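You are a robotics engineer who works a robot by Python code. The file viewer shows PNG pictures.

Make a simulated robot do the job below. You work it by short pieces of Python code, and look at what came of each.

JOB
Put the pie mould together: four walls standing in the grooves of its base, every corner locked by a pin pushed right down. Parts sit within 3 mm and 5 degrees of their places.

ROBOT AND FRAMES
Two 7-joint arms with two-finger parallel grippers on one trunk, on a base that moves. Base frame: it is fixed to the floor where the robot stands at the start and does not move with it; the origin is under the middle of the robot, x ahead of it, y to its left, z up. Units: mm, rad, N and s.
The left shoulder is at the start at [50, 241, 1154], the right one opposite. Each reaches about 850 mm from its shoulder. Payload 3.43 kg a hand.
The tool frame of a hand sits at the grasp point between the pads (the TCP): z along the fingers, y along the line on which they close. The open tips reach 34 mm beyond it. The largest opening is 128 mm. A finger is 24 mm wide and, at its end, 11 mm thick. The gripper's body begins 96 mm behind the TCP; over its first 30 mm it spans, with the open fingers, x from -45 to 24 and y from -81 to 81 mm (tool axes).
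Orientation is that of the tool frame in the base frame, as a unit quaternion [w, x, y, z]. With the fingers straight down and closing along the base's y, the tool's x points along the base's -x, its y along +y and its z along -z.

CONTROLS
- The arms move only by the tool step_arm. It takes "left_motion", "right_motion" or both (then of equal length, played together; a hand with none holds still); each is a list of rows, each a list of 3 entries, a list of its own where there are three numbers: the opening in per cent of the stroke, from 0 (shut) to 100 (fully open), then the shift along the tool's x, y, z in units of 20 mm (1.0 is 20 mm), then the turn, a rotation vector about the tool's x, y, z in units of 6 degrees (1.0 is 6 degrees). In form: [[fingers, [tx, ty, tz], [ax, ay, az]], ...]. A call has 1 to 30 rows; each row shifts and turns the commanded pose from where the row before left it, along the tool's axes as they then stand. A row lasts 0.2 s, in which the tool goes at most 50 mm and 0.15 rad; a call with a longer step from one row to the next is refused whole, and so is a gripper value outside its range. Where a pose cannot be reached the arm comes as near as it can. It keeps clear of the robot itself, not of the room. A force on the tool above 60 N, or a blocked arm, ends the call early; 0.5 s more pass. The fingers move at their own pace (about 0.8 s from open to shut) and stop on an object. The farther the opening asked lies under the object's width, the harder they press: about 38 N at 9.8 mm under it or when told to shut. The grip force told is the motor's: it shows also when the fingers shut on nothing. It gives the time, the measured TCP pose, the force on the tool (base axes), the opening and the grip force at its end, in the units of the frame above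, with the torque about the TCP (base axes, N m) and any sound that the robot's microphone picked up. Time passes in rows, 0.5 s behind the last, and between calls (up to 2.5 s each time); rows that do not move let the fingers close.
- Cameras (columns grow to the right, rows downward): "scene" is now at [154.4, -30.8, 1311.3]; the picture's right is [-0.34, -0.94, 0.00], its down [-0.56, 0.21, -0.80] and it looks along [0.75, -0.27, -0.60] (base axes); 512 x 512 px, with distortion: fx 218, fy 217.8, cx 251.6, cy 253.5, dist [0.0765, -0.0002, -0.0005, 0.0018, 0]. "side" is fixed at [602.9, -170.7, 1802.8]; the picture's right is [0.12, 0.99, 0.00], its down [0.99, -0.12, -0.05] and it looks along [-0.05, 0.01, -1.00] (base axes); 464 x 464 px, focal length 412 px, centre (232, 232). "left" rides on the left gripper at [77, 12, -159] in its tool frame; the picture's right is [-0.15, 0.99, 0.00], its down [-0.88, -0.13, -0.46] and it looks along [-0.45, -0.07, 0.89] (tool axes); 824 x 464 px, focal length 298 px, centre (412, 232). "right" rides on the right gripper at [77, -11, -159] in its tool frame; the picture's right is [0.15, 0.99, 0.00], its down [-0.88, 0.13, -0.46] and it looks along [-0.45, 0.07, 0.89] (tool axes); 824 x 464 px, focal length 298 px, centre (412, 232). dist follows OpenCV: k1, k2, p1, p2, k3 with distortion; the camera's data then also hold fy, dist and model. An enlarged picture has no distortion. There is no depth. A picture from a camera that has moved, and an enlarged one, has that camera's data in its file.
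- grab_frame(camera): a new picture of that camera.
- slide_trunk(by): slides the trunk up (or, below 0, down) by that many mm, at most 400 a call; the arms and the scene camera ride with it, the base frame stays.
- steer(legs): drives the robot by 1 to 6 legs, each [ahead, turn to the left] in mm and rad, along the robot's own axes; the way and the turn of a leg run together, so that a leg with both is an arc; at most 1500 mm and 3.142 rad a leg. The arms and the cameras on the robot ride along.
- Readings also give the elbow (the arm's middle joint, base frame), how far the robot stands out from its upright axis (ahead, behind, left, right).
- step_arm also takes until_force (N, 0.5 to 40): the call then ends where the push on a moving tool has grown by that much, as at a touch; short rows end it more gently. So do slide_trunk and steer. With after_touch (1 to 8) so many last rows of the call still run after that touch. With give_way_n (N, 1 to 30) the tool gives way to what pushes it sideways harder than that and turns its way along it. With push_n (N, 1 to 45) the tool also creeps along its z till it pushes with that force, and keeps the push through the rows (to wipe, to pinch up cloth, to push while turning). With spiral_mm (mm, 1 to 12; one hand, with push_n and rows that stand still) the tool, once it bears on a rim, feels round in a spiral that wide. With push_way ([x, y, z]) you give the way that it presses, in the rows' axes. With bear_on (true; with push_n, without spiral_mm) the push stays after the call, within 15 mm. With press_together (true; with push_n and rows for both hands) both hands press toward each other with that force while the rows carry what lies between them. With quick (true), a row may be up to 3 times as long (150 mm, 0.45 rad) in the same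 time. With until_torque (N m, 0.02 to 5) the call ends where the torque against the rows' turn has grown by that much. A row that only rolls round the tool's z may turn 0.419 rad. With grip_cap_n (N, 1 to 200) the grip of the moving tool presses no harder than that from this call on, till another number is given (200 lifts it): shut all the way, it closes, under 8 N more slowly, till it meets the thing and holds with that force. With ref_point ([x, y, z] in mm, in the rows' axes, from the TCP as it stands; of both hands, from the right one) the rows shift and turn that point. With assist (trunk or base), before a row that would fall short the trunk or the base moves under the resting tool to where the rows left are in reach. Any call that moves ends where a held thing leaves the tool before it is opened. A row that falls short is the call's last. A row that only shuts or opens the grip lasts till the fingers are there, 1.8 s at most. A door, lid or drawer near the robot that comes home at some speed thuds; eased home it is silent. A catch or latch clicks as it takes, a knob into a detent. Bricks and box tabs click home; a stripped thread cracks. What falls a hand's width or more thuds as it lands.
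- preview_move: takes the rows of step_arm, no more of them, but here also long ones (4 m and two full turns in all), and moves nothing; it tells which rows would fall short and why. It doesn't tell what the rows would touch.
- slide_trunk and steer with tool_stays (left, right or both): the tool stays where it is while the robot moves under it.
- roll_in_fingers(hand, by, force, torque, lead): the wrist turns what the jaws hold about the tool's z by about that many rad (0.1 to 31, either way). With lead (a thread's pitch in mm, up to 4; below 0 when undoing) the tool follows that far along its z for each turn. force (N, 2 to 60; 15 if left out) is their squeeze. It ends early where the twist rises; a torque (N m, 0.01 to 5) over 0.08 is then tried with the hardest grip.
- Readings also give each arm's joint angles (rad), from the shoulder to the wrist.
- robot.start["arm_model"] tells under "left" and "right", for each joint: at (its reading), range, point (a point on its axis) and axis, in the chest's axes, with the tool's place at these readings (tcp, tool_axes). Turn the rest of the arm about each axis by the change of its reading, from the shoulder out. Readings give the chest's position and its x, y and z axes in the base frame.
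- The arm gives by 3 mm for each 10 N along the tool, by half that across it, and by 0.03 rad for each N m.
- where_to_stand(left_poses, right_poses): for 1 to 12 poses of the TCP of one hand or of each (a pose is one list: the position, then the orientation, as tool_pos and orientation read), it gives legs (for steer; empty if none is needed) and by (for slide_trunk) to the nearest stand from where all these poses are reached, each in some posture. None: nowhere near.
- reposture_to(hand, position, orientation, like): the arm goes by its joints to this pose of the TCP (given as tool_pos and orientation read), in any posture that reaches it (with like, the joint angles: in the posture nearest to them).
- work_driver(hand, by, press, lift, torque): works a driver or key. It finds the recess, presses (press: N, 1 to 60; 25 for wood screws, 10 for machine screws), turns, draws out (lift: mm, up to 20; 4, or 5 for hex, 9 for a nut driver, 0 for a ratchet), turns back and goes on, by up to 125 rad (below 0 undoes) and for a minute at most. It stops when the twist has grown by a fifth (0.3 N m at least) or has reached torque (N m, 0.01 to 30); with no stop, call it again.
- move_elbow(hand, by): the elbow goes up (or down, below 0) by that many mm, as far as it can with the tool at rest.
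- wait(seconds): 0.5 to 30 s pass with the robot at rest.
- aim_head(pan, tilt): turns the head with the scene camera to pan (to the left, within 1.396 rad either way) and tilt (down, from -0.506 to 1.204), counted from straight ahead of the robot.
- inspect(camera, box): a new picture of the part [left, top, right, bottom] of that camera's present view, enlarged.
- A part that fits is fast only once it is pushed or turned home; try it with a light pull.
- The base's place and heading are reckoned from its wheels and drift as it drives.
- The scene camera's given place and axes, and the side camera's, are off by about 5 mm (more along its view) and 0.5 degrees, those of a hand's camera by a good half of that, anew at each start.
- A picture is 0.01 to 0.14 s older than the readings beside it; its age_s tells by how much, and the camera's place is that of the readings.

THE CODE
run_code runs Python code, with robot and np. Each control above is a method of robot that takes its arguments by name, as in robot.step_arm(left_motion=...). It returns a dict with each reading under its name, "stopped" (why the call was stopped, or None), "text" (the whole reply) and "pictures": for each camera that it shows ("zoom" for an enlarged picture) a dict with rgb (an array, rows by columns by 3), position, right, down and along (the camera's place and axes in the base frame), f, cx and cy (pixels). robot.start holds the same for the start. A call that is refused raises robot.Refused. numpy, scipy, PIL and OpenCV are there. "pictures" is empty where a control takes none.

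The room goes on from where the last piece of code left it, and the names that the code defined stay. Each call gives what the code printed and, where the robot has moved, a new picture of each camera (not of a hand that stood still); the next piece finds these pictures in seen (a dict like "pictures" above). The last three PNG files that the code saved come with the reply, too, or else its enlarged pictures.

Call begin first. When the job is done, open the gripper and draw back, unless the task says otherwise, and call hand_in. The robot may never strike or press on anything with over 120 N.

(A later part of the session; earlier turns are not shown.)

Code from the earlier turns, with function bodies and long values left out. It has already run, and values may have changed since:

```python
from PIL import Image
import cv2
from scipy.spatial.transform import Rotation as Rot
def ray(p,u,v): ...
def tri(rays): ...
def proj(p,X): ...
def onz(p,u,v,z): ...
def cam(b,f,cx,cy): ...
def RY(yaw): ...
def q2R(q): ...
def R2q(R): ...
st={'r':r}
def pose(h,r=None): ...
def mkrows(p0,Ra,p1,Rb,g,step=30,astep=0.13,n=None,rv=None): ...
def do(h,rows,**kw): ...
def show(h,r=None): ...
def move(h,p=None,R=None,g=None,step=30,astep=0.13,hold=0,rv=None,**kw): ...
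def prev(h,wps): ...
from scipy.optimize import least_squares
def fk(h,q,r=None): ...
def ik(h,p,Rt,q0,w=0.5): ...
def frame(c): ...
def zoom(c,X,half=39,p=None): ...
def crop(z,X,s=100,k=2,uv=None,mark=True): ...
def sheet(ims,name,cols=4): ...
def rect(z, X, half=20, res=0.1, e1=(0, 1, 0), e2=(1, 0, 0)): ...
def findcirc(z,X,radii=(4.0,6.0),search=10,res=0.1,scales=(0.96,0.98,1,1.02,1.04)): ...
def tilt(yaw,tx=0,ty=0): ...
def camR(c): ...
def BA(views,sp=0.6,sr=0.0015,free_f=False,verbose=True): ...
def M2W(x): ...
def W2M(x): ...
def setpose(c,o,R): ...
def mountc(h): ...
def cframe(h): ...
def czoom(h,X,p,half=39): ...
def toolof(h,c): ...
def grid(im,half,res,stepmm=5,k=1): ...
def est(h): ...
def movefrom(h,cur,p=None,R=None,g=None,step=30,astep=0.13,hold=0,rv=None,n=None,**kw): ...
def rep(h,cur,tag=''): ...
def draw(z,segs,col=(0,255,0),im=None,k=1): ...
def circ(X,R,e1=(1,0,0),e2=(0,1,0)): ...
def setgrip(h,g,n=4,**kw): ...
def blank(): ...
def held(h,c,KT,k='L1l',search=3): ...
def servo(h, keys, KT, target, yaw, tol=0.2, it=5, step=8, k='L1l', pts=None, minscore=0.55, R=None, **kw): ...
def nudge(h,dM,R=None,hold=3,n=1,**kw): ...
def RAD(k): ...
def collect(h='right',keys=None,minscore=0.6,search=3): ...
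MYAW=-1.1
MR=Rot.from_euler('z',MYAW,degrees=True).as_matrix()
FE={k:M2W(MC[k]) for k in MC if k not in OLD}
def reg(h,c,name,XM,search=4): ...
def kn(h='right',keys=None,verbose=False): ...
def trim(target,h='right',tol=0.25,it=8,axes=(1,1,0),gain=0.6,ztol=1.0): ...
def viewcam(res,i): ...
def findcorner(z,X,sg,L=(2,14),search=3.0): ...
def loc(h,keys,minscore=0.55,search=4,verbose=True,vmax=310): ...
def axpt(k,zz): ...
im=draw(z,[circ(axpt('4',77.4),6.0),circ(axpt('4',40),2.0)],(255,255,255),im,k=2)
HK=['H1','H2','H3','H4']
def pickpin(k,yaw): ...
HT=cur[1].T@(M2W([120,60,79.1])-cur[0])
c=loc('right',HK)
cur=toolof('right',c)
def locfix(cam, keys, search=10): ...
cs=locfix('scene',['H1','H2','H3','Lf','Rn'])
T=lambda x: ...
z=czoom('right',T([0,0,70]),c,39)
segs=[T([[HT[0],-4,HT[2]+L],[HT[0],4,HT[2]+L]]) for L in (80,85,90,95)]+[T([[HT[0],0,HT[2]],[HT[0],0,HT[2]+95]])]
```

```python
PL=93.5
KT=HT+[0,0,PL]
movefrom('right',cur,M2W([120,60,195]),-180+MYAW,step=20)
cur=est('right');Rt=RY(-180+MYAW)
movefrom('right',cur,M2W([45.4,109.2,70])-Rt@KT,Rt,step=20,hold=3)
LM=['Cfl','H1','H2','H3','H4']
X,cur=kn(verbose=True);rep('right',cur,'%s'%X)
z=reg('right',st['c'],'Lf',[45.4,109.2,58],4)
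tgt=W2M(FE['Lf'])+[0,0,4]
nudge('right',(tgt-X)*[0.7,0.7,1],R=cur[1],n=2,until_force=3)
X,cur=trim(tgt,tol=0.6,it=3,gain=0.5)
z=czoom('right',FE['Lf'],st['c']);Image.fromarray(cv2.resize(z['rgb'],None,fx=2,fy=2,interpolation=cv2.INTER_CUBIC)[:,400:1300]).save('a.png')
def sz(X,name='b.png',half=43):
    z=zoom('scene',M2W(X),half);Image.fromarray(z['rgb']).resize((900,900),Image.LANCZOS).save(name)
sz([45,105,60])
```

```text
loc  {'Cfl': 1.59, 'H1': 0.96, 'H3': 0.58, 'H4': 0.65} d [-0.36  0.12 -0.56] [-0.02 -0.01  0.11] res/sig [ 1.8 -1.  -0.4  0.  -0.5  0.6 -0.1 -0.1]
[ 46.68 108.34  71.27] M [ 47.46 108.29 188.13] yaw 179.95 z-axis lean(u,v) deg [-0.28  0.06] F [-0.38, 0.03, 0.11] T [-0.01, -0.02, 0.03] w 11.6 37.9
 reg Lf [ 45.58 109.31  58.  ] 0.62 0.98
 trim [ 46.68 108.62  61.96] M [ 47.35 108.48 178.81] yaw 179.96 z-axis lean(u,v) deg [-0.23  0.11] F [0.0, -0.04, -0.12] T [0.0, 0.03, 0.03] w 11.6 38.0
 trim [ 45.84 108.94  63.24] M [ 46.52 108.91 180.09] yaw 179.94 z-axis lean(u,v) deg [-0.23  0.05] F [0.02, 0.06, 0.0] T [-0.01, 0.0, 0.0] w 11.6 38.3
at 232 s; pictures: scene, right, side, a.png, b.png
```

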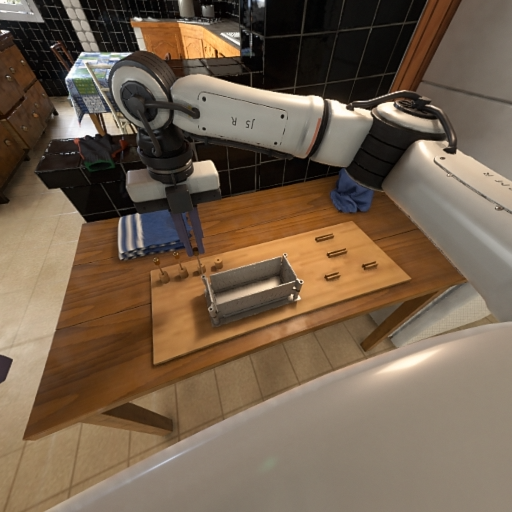

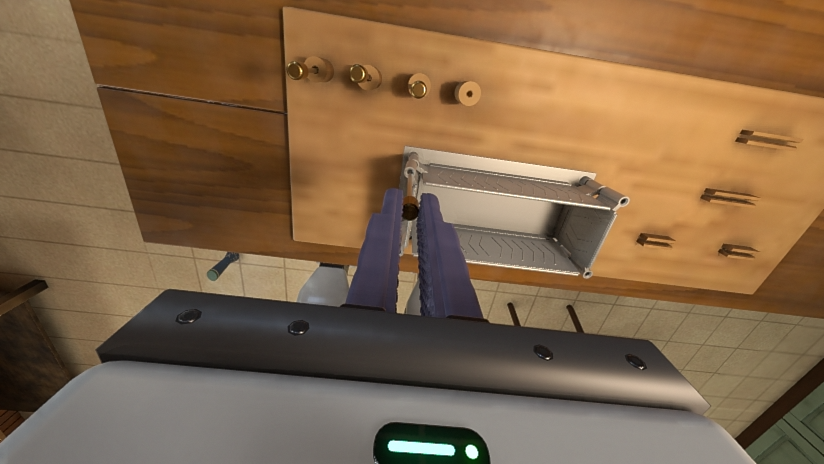

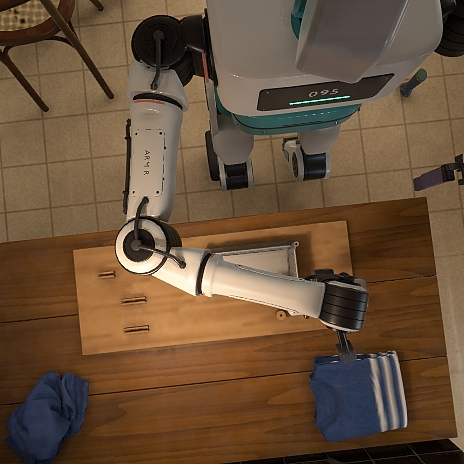

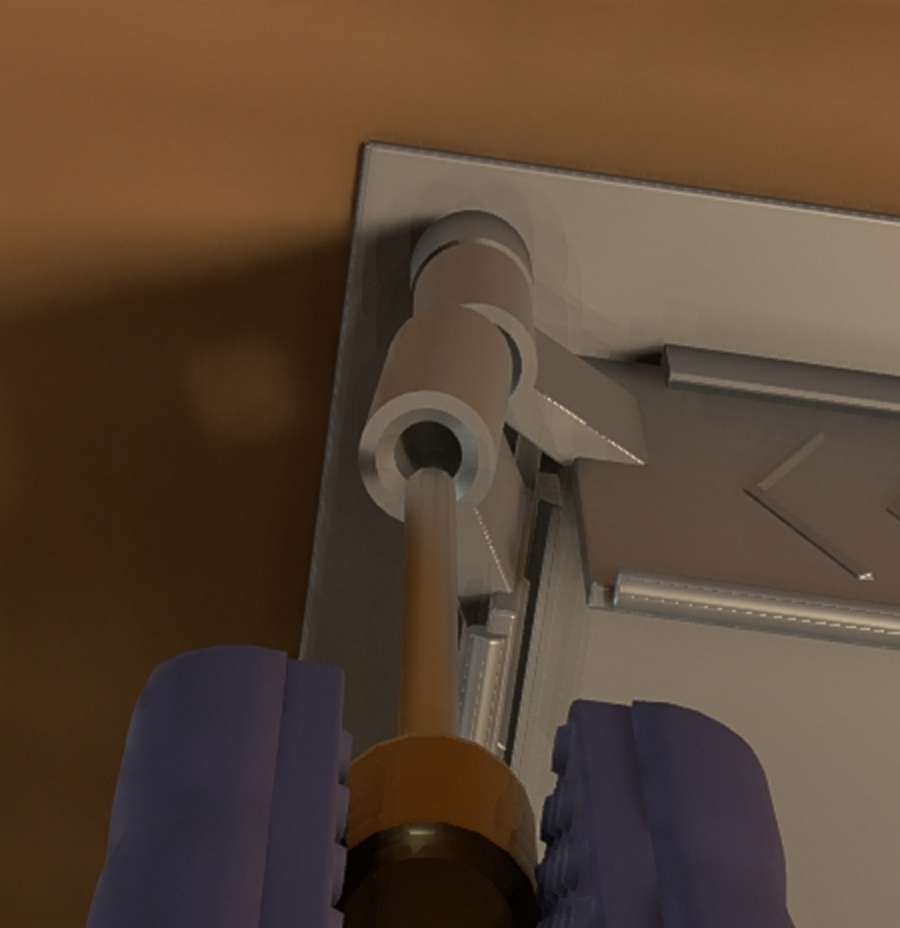

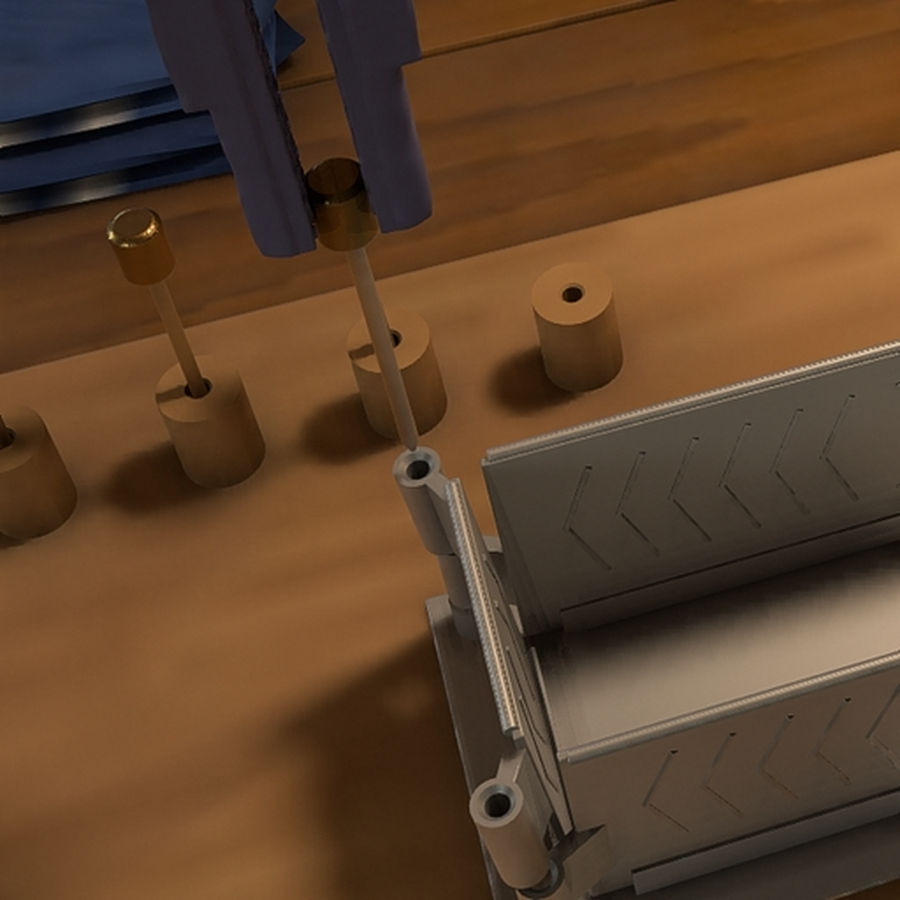

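```python
r=nudge('right',[-0.3,-0.2,47-X[2]],R=cur[1],n=10,hold=2,until_force=3)
X,cur=kn();rep('right',cur,'%s'%X)
if not r['stopped']:
    r=nudge('right',(np.array([45.2,105,42])-X)*[0.8,0.9,1],R=cur[1],n=5,hold=2,until_force=3)
    X,cur=trim([45.2,105,42],tol=0.6,it=3,gain=0.5)
def hz(X,name='a.png'):
    z=czoom('right',M2W(X),st['c']);Image.fromarray(cv2.resize(z['rgb'],None,fx=2,fy=2,interpolation=cv2.INTER_CUBIC)[:,400:1300]).save(name)
hz([45,105,50]);sz([45,105,60])
```

```text
[ 45.44 109.68  46.81] M [ 46.01 109.53 163.67] yaw 179.96 z-axis lean(u,v) deg [-0.18  0.11] F [-0.38, 0.15, -0.29] T [0.0, 0.0, 0.01] w 11.6 37.6
 trim [ 45.  105.2  42.7] M [ 45.69 105.1  159.55] yaw 179.95 z-axis lean(u,v) deg [-0.24  0.09] F [-0.06, 0.07, -0.37] T [0.01, 0.02, -0.01] w 11.6 38.1
at 236 s; pictures: scene, right, side, a.png, b.png
```

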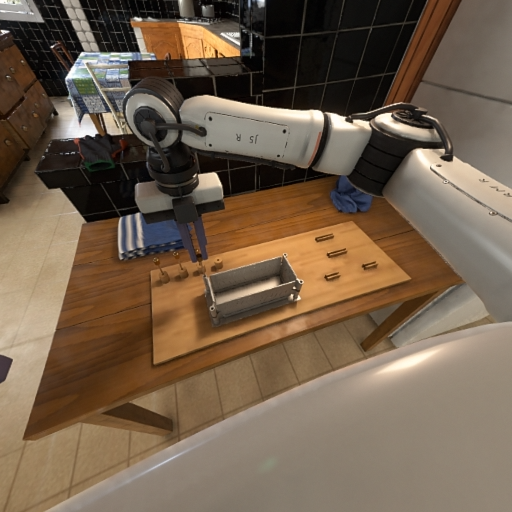

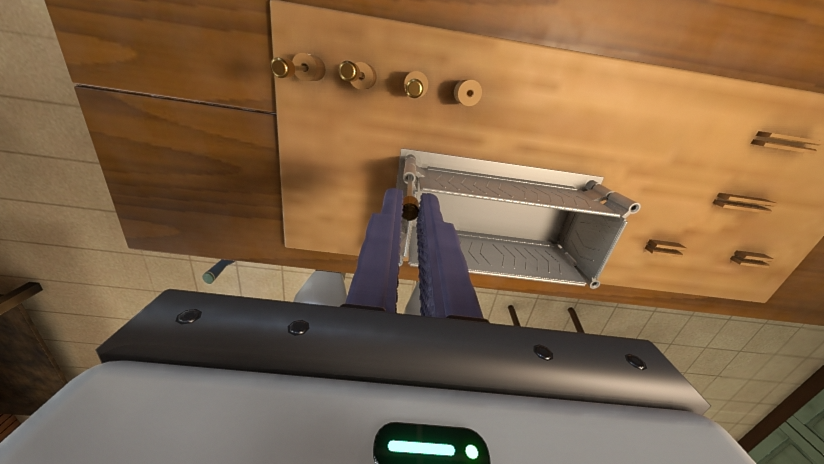

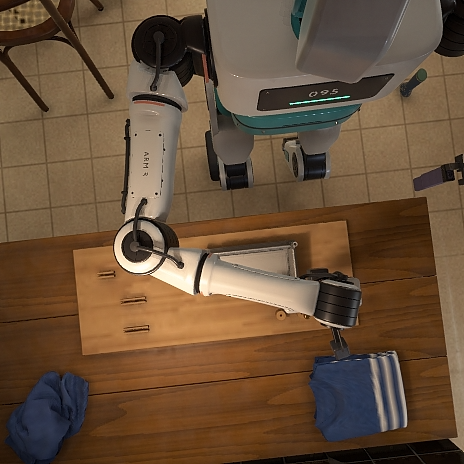

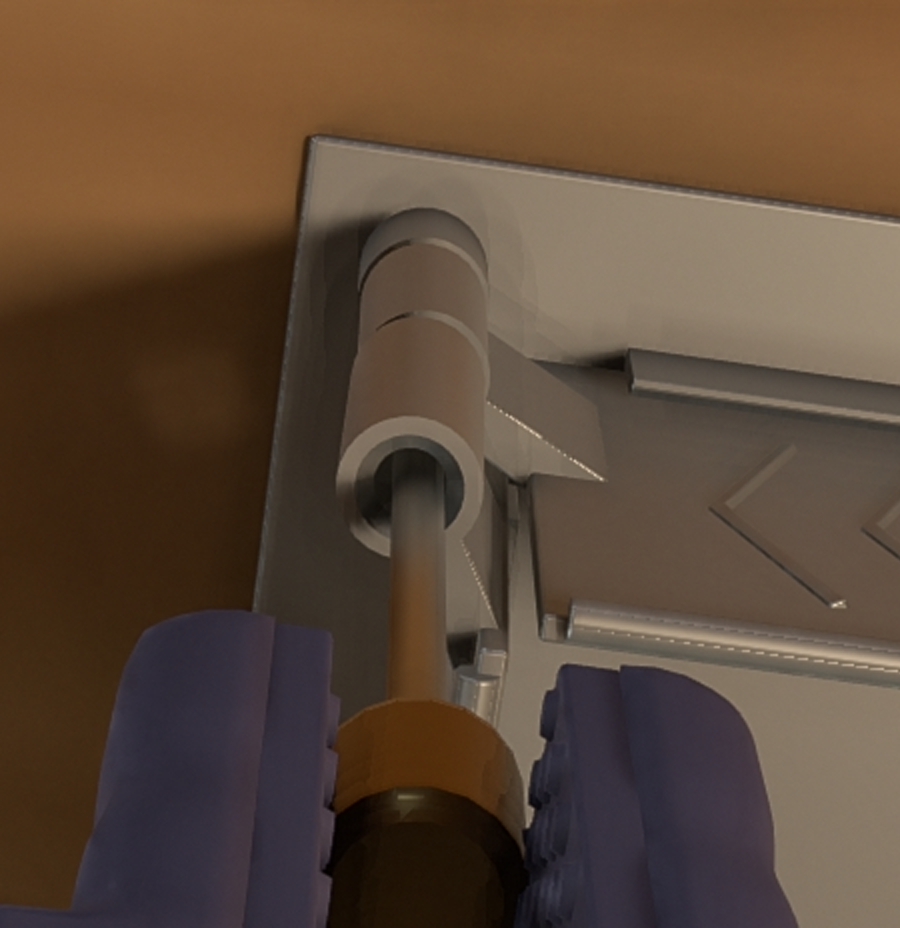

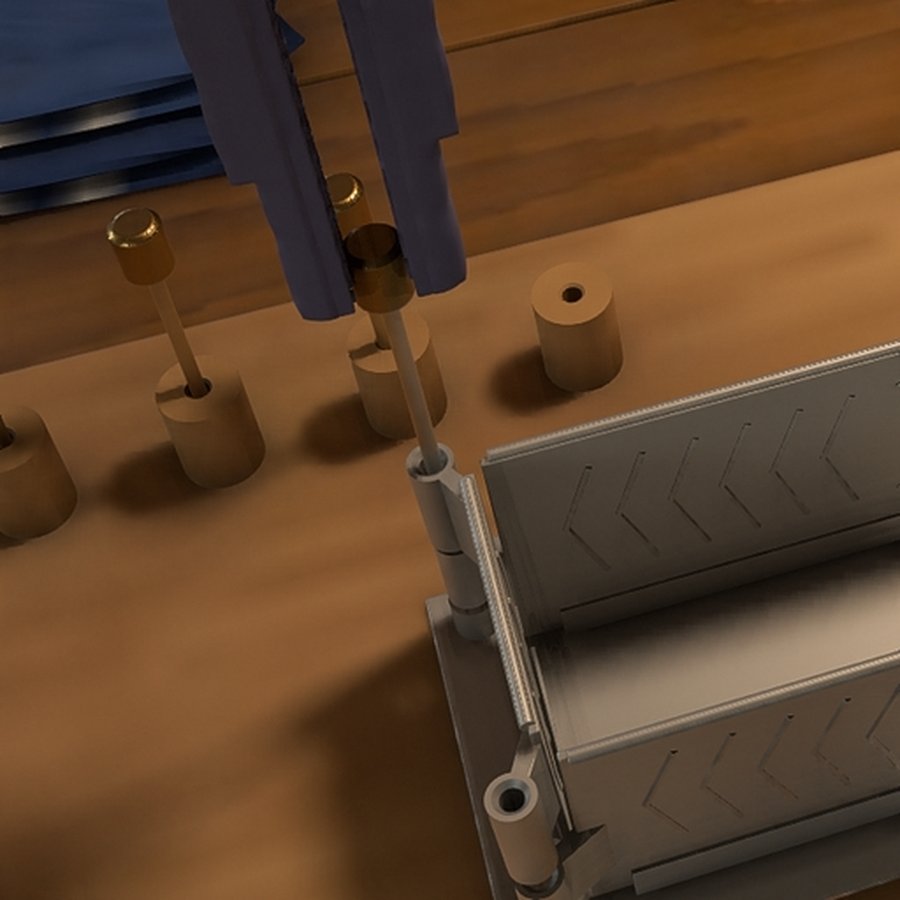

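```python
def sink(xy,levels=(20,4,-9),uf=5):
    global X,cur
    for zt in levels:
        if X[2]<=zt+1:continue
        d=np.array([xy[0],xy[1],zt])-X;d[:2]=np.clip(d[:2]*0.5,-0.8,0.8)
        r=nudge('right',d,R=cur[1],n=int(np.ceil(abs(d[2])/1.6)),hold=2,until_force=uf)
        X,cur=kn();rep('right',cur,'%s'%X)
        if r['stopped']:return False
    return True
ok=sink((45.1,105))
hz([45,105,50]);sz([45,105,60])
```

```text
[ 44.81 104.97  18.88] M [ 45.52 104.87 135.74] yaw 179.95 z-axis lean(u,v) deg [-0.25  0.08] F [0.32, -0.16, -0.22] T [-0.01, 0.02, -0.02] w 11.6 38.0
[ 44.49 105.82   4.74] M [ 45.05 105.76 121.59] yaw 179.95 z-axis lean(u,v) deg [-0.17  0.06] F [0.2, -0.26, -0.21] T [-0.03, -0.01, -0.02] w 11.6 37.7
[ 45.07 105.28  -8.45] M [ 45.72 105.22 108.41] yaw 179.95 z-axis lean(u,v) deg [-0.22  0.06] F [-0.01, 0.22, -0.26] T [0.02, -0.02, 0.0] w 11.6 37.8
at 245 s; pictures: scene, right, side, a.png, b.png
```

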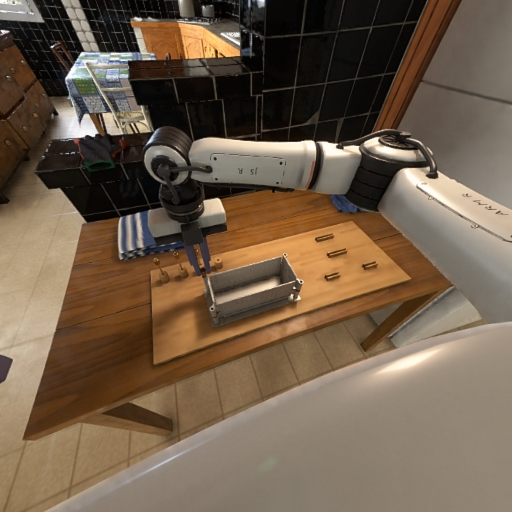

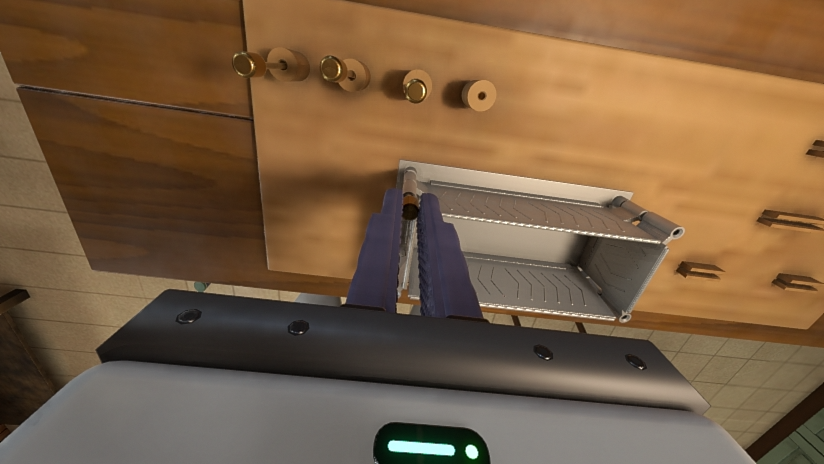

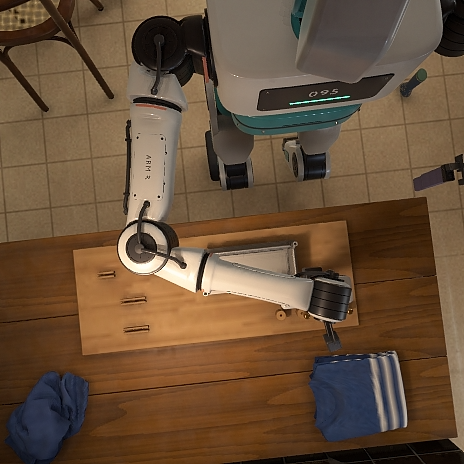

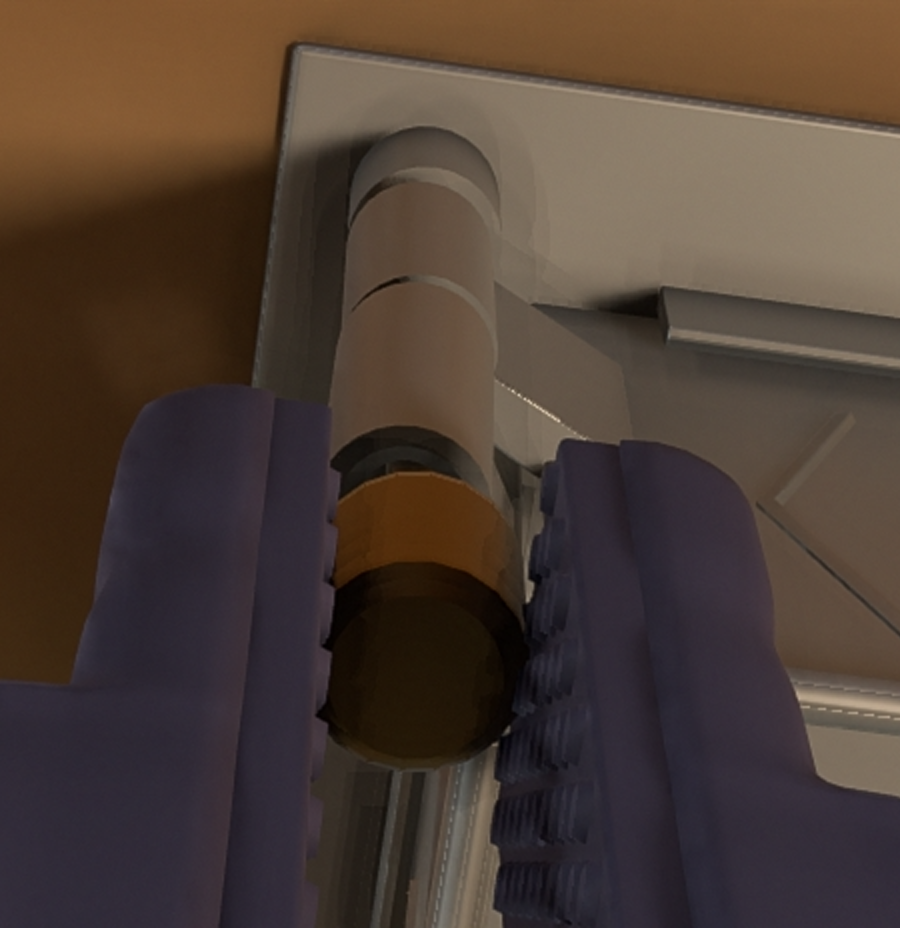

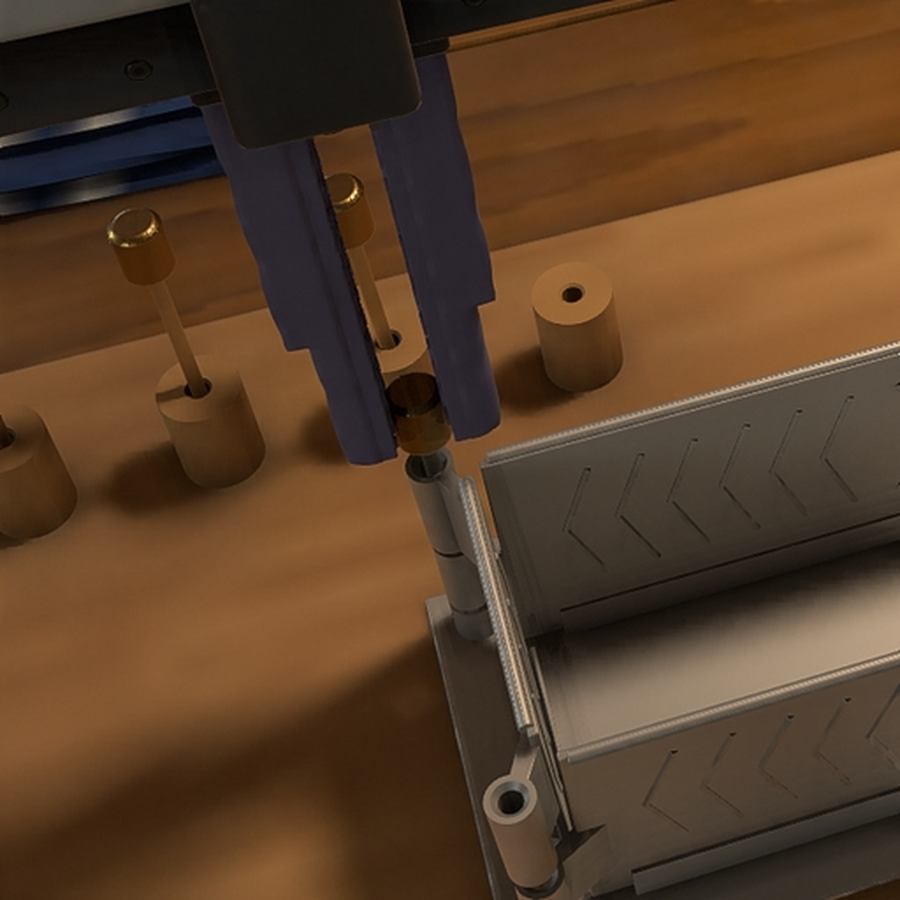

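```python
r=nudge('right',[0,0,-11],R=cur[1],n=16,hold=0,until_force=10);print(r['text'][:200])
X,cur=kn();rep('right',cur,'%s'%X)
hz([45,105,50]);sz([45,105,60])
```

```text
STOPPED stopped in row 14 (right hand): the force on the tool changed by as much as was asked; the commanded pose now lies on the row's line, as far along as the tool got
time_s: 248.2
left_tool_pos: [520.7, 260.9, 1062.8]
left_orientation: [-0.001, -0.001, 1.0, -0.001]
left_contact_force: [-0.6, -0.1, 0.3]
left_torque: [-0.01, 0.01, -0.02]
left_grip_width: 128.1
left_
[ 45.21 105.09 -12.55] M [ 45.85 104.97 104.31] yaw 179.96 z-axis lean(u,v) deg [-0.21  0.1 ] F [0.1, 0.4, 0.9] T [-0.03, 0.0, 0.01] w 11.6 38.4
at 248 s; pictures: scene, right, side, a.png, b.png
```

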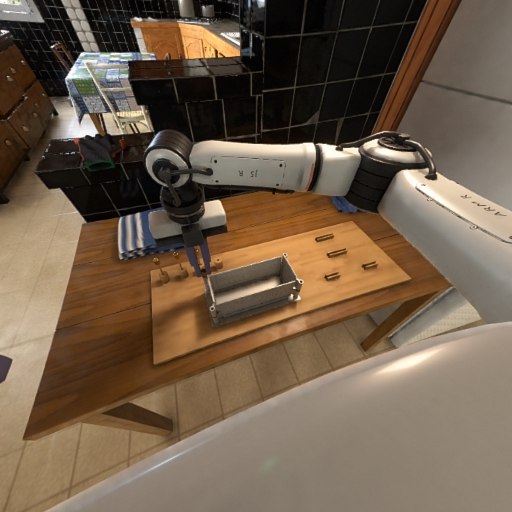

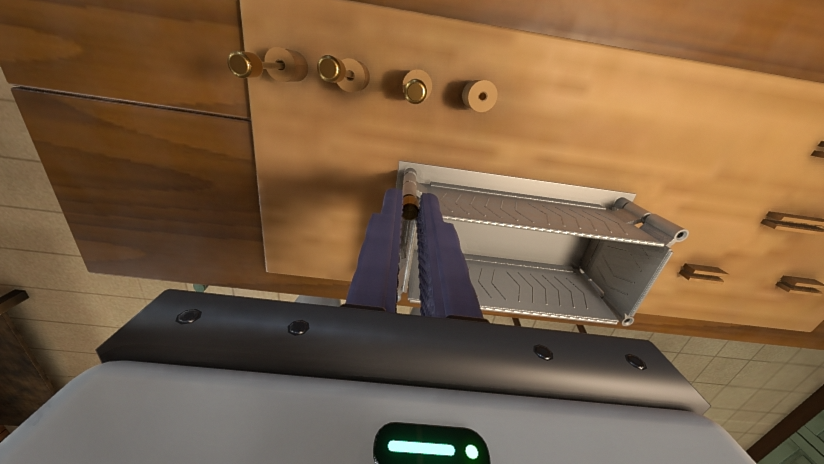

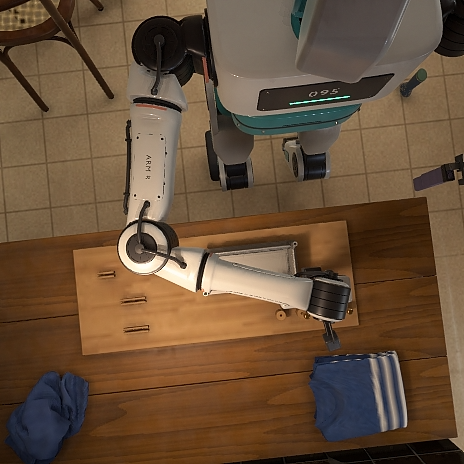

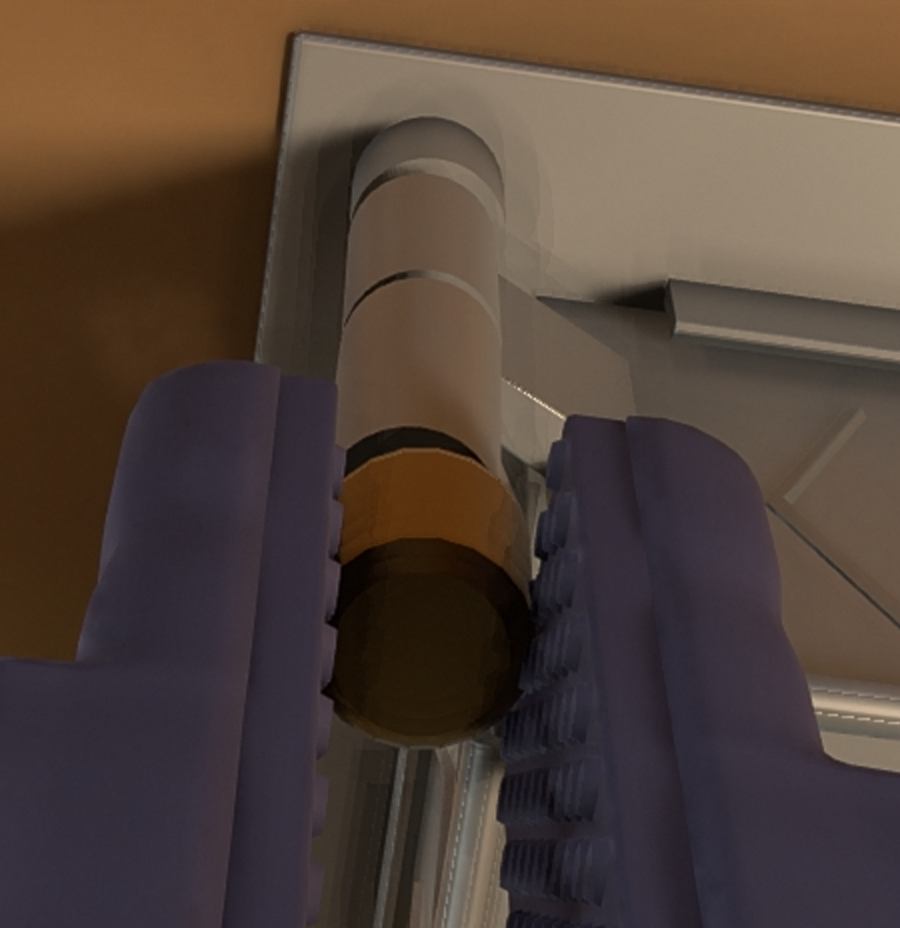

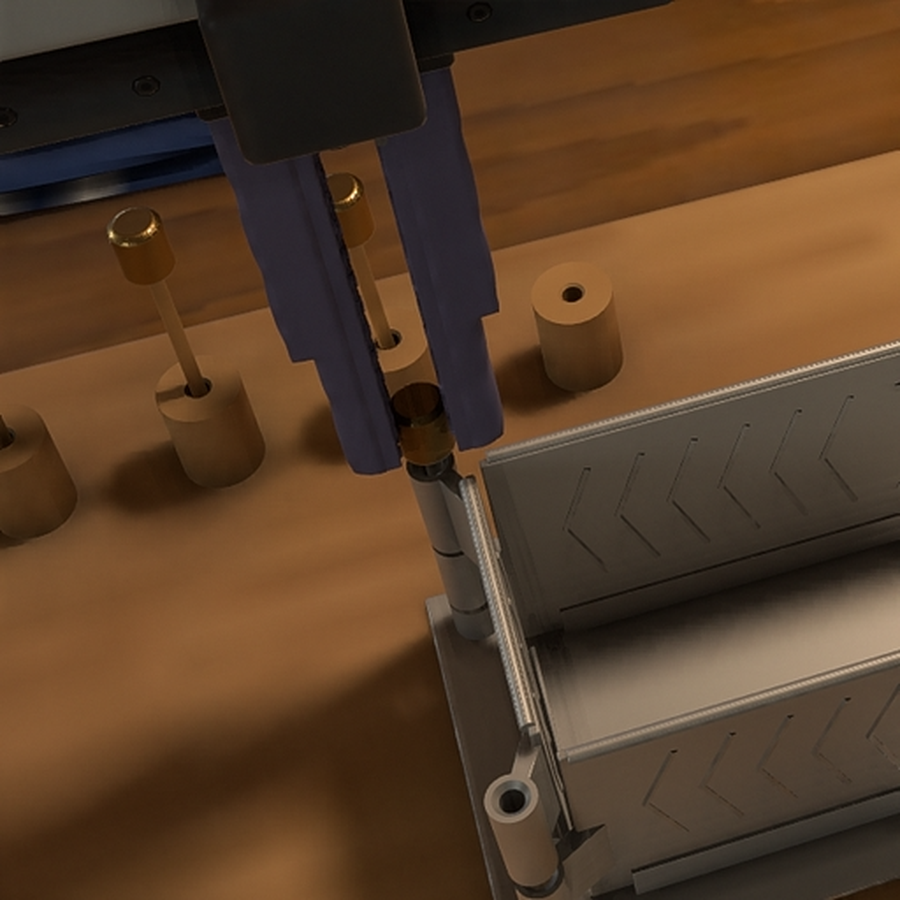

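```python
r=nudge('right',[0,0,-6],R=cur[1],n=8,hold=3,until_force=22)
X,cur=kn();rep('right',cur,'%s'%X);print([l for l in r['text'].split('\n') if 'sound' in l or 'hear' in l])
hz([45,105,50])
if not r['stopped']:
    r=nudge('right',[0,0,5.5],R=cur[1],n=4,hold=2);X,cur=kn();rep('right',cur,'%s'%X)
```

```text
[ 45.78 105.64 -12.71] M [ 46.24 105.5  104.15] yaw 179.96 z-axis lean(u,v) deg [-0.12  0.1 ] F [-0.38, -0.55, 12.1] T [-0.09, 0.06, -0.03] w 11.6 37.9
[]
[ 45.56 105.61 -12.61] M [ 46.   105.42 104.25] yaw 179.94 z-axis lean(u,v) deg [-0.12  0.13] F [0.11, 0.07, 1.86] T [0.01, -0.06, -0.02] w 11.6 38.0
at 252 s; pictures: scene, side, a.png
```

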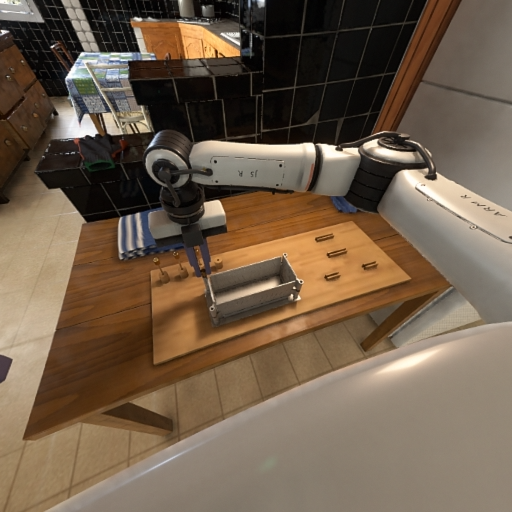

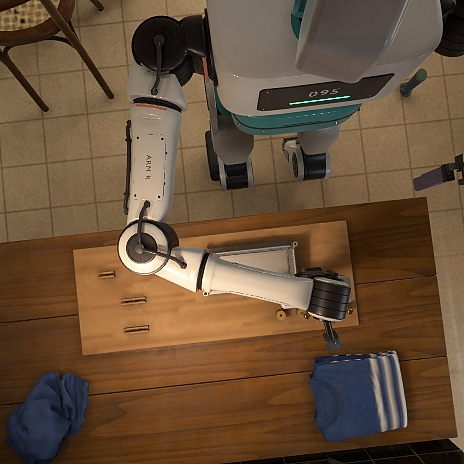

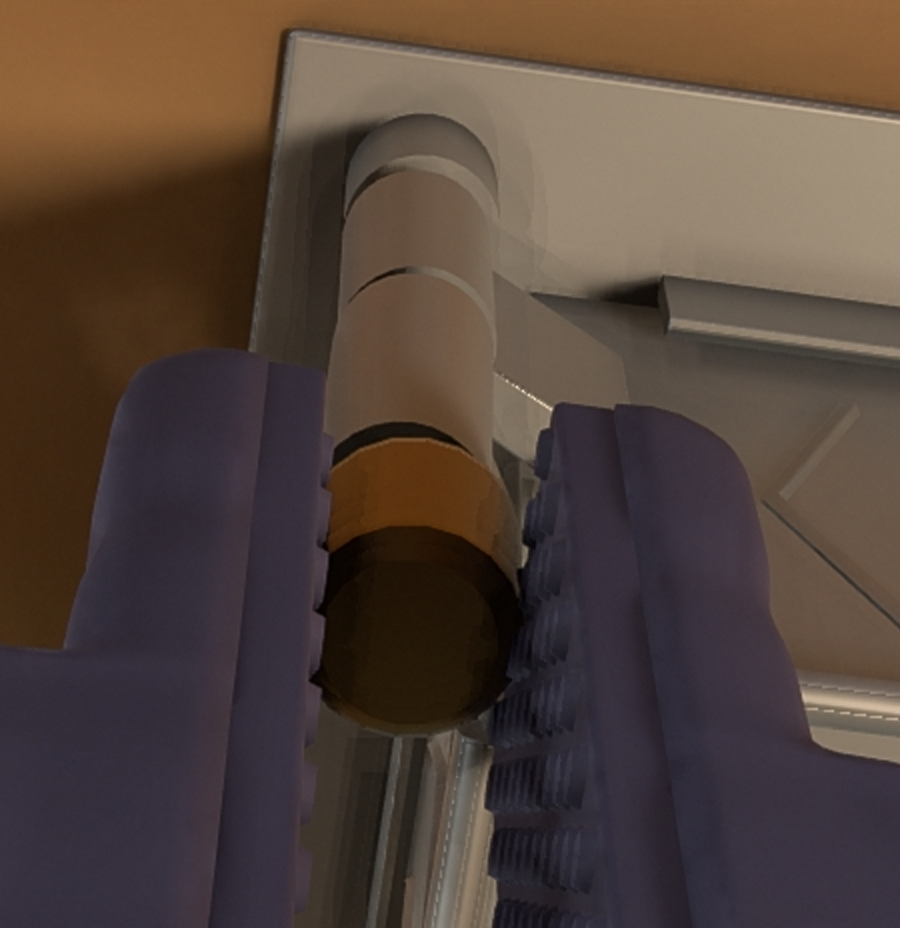

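```python
def letgo(up=40):
    setgrip('right',14,2);setgrip('right',22,2)
    cur=est('right');movefrom('right',cur,cur[0]+[0,0,up],None,step=12)
def overpin(k,yaw):
    H=W2M(FE['H'+k]);cur=est('right')
    movefrom('right',cur,M2W([H[0],H[1],138]),yaw+MYAW,g=22,step=25,astep=0.12,hold=2)
    c=loc('right',HK);rep('right',toolof('right',c));print(st['r']['right_joint angles'])
    X=FE['P'+k];z=czoom('right',X,c);Y,s,sc,vis=findcirc(z,X,(4.45,),3,scales=(0.98,1,1.02));d=W2M(Y)-H
    print('head',W2M(Y),s,'best yaw',(np.degrees(np.arctan2(-d[0],d[1]))%180)-180);return z
letgo(45)
z=overpin('2',-126);Image.fromarray(z['rgb']).save('a.png');sz([70,105,60])
```

```text
loc  {'H2': 0.75, 'H4': 0.64} d [ 1.01  0.17 -0.2 ] [ 0.02 -0.04  0.07] res/sig [ 0.6 -0.4 -0.4  0.2]
 M [122.32 111.21 138.54] yaw -125.70 z-axis lean(u,v) deg [-0.18 -0.07] F [0.12, 0.31, 0.07] T [0.02, -0.03, 0.01] w 28.3 0.1
[1.566, 0.122, -1.463, 1.086, -1.623, 1.665, 0.035]
head [117.68 112.18  78.93] 0.8640720844268799 best yaw -131.88614185189243
at 257 s; pictures: scene, right, side, a.png, b.png
```

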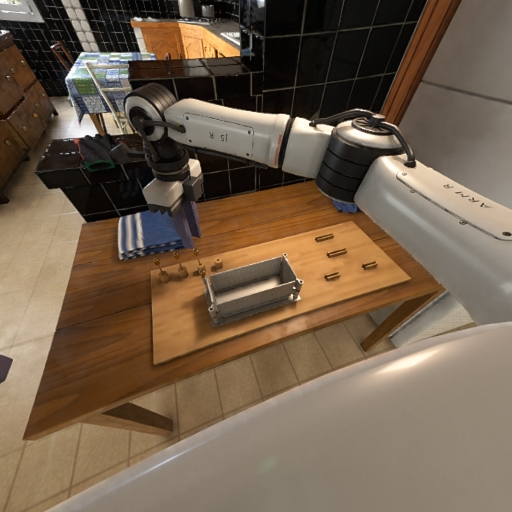

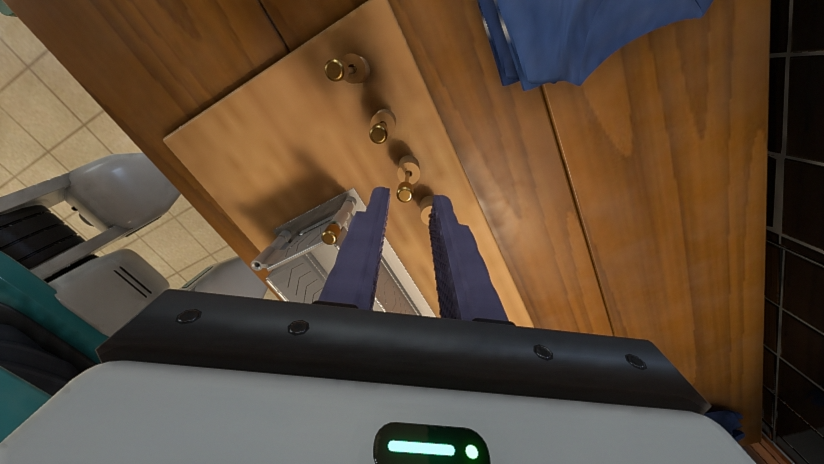

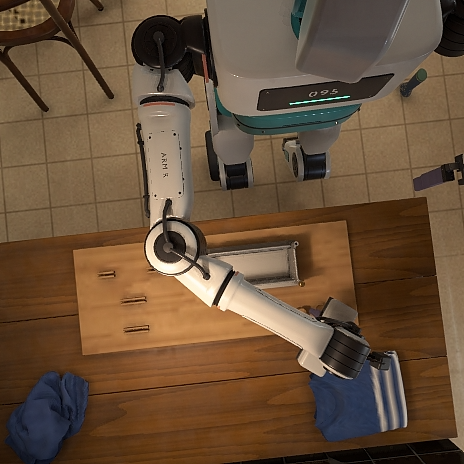

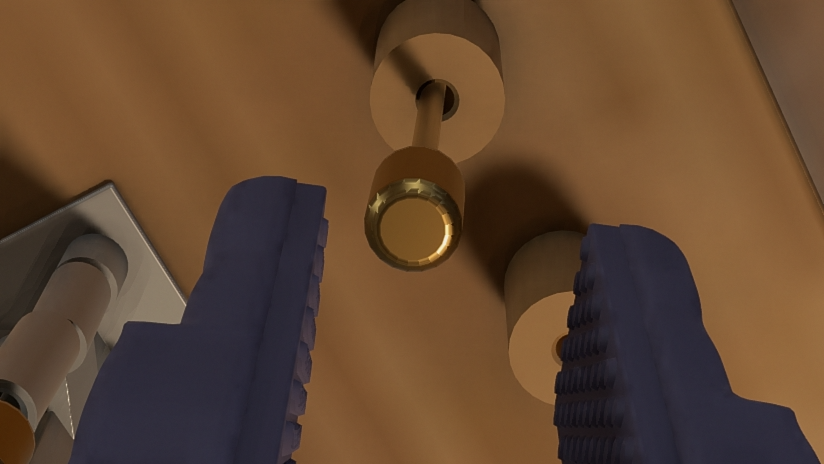

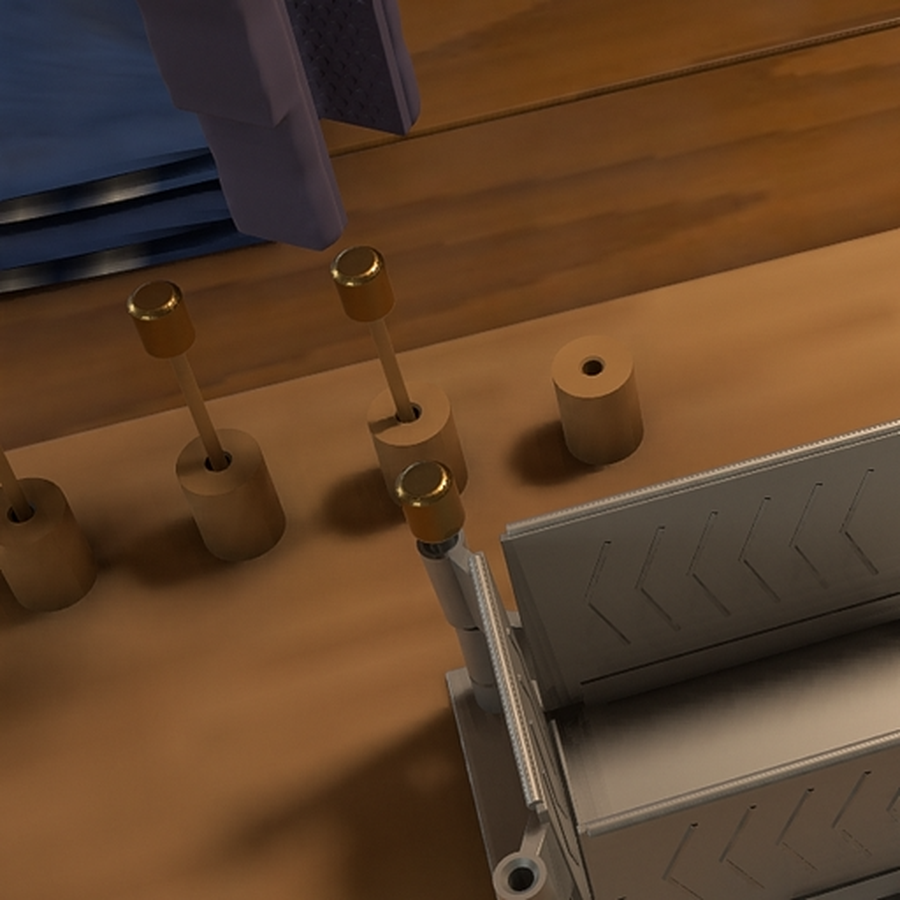

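```python
def drawpin(k,c,cur):
    global HT,KT
    H=W2M(FE['H'+k])
    X0=M2W([H[0],H[1],79.1]);HT=cur[1].T@(X0-cur[0]);TP=cur[1].T@(M2W([H[0],H[1],-14.4])-cur[0]);print('head/tip in tool (nominal)',HT,TP)
    r=movefrom('right',cur,cur[0]+[0,0,45],None,step=7,hold=2,until_force=8);show('right')
    c=loc('right',HK);cur=toolof('right',c);rep('right',cur);st['c']=c
    KT=np.array([TP[0],0.05,TP[2]])
    T=lambda x:cur[0]+np.array(x,float)@cur[1].T
    z=czoom('right',T([0,0,70]),c,39)
    segs=[T([[KT[0],-4,KT[2]+1.5],[KT[0],4,KT[2]+1.5]]),T([[HT[0],0.05,HT[2]],KT]),circ(T([HT[0],0,HT[2]+2]),6.5,cur[1][:,0],cur[1][:,1])]
    Image.fromarray(draw(z,segs,k=2)[:,400:1300]).save('a.png')
    return c,cur
c,cur=pickpin('2',-130)
c,cur=drawpin('2',c,cur)
```

```text
M [119.86 110.5  100.4 ] yaw -130.37 z-axis lean(u,v) deg [ 0.09 -0.21] F [-0.27, 0.2, 0.12] T [-0.04, 0.01, 0.01] w 28.3 0.1
 M [119.7  110.7  101.92] yaw -130.31 z-axis lean(u,v) deg [ 0.06 -0.22] F [0.35, -0.13, -0.18] T [-0.03, -0.03, -0.02] w 28.3 0.1
 loc  {'H2': 0.76, 'H4': 0.58} d [ 0.06  0.47 -0.05] [ 0.03 -0.    0.08] res/sig [ 0.4 -0.3 -0.4  0.2]
 M [119.72 110.66 102.13] yaw -130.31 z-axis lean(u,v) deg [ 0.06 -0.22] F [-0.05, -0.09, 0.4] T [-0.01, -0.01, 0.01] w 11.4 38.4
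head/tip in tool (nominal) [-0.2   0.51 23.03] [  0.01   0.2  116.53]
right t 265.0 p [769.2 -24.5 955.4] yaw/ty/tx [-131.48    0.01   -0.26] F [0.3, -0.2, -0.8] T [-0.01, -0.03, -0.01] w 11.4 gf 37.6
 loc  {'H2': 0.81, 'H4': 0.63} d [ 0.41 -0.2   0.3 ] [ 0.   -0.02  0.07] res/sig [ 0.6 -0.1 -0.5  0.1]
 M [120.05 111.27 147.69] yaw -130.32 z-axis lean(u,v) deg [ 0.08 -0.26] F [0.39, -0.26, -0.29] T [-0.01, -0.03, -0.01] w 11.4 37.6
at 265 s; pictures: scene, right, side, a.png
```

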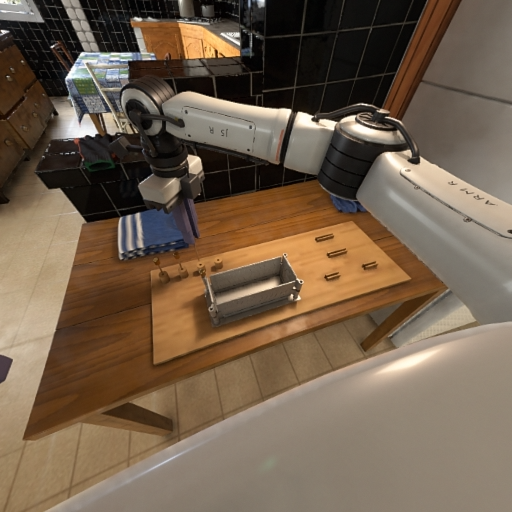

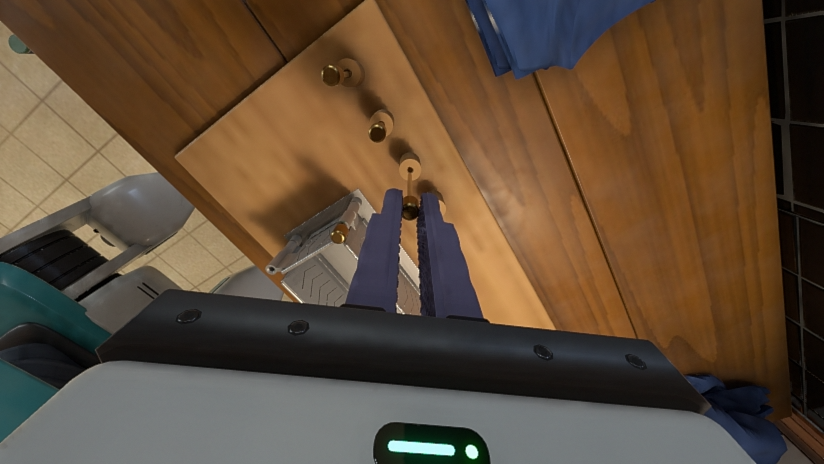

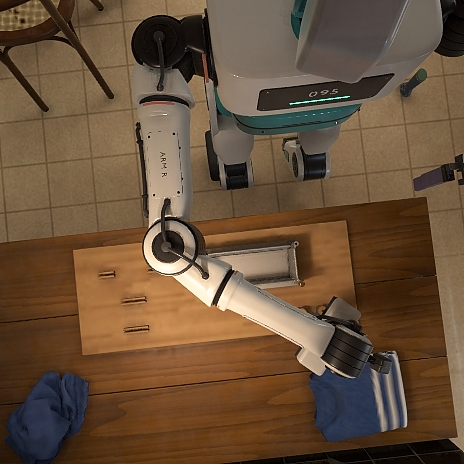

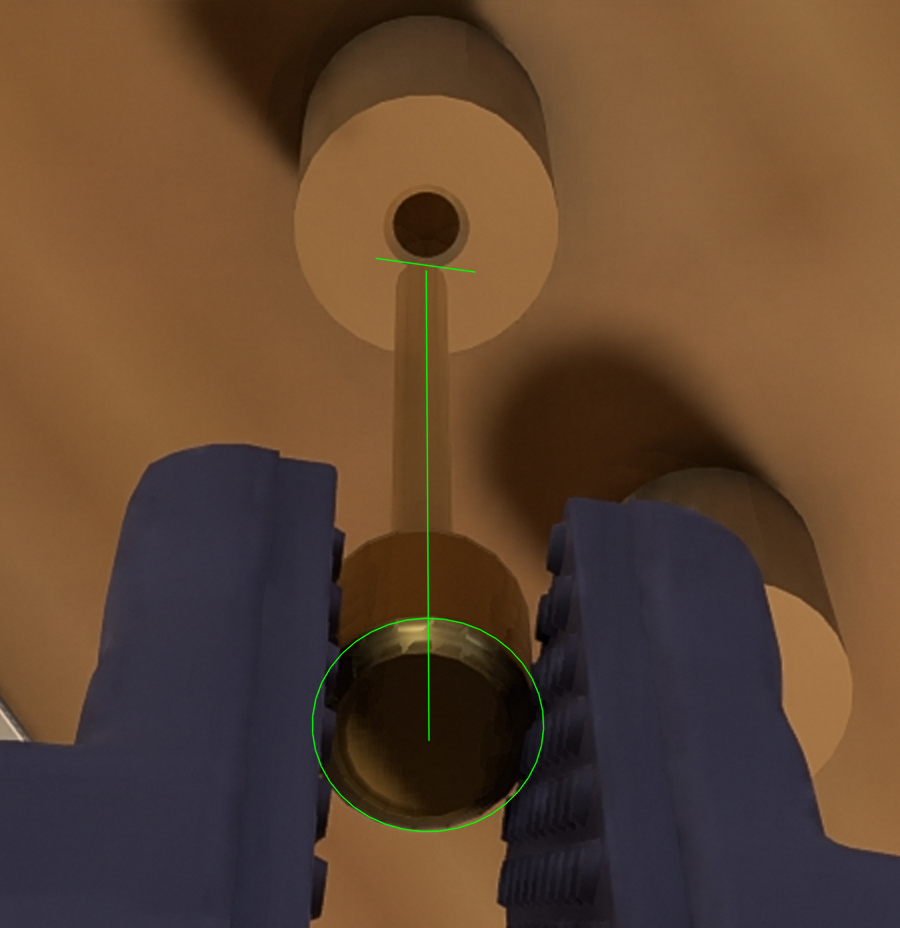

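```python
KT=np.array([0,-0.25,116.5])
def hover(name,guess,yaw,lm):
    global X,cur,LM
    LM=lm;Rt=RY(yaw+MYAW);cur=est('right')
    movefrom('right',cur,M2W([guess[0],guess[1],74])-Rt@KT,Rt,step=22,astep=0.11,hold=3)
    X,cur=kn(verbose=True);rep('right',cur,'%s'%X)
    FE.pop(name,None);reg('right',st['c'],name,guess,4)
    tgt=W2M(FE[name])+[0,0,4.5]
    nudge('right',(tgt-X)*[0.7,0.7,1],R=cur[1],n=3,until_force=3)
    X,cur=trim(tgt,tol=0.6,it=3,gain=0.5)
    hz(W2M(FE[name]));sz(guess)
movefrom('right',cur,M2W([120,108,195]),None,step=20)
hover('Rf',[44.8,-109,58.4],-180,['Cfr','H1','H2','H3'])
```

```text
loc  {'Cfr': 1.3, 'H1': 0.87, 'H2': 0.84, 'H3': 0.8} d [ 1.4  -0.51 -0.27] [ 0.03 -0.11  0.11] res/sig [ 0.2 -1.   0.2 -0.1  0.3  0.1 -0.5  0.3]
[  46.85 -106.85   70.93] M [  46.83 -106.85  187.43] yaw -179.83 z-axis lean(u,v) deg [ 0.01 -0.12] F [-0.01, -0.11, -0.17] T [0.02, 0.01, 0.0] w 11.4 37.8
 reg Rf [  45.95 -109.43   58.4 ] 0.77 0.98
 trim [  44.74 -108.59   62.13] M [  44.57 -108.65  178.63] yaw -179.78 z-axis lean(u,v) deg [ 0.09 -0.09] F [-0.26, -0.15, -0.52] T [0.01, 0.01, -0.02] w 11.4 37.8
 trim [  44.4  -109.39   62.16] M [  44.2  -109.42  178.66] yaw -179.76 z-axis lean(u,v) deg [ 0.1 -0.1] F [-0.19, 0.32, 0.1] T [0.01, 0.01, -0.01] w 11.4 38.4
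 trim [  45.38 -109.79   63.1 ] M [  45.23 -109.83  179.6 ] yaw -179.77 z-axis lean(u,v) deg [ 0.07 -0.11] F [-0.44, -0.14, -0.37] T [0.01, -0.04, 0.02] w 11.4 37.6
at 272 s; pictures: scene, right, side, a.png, b.png
```

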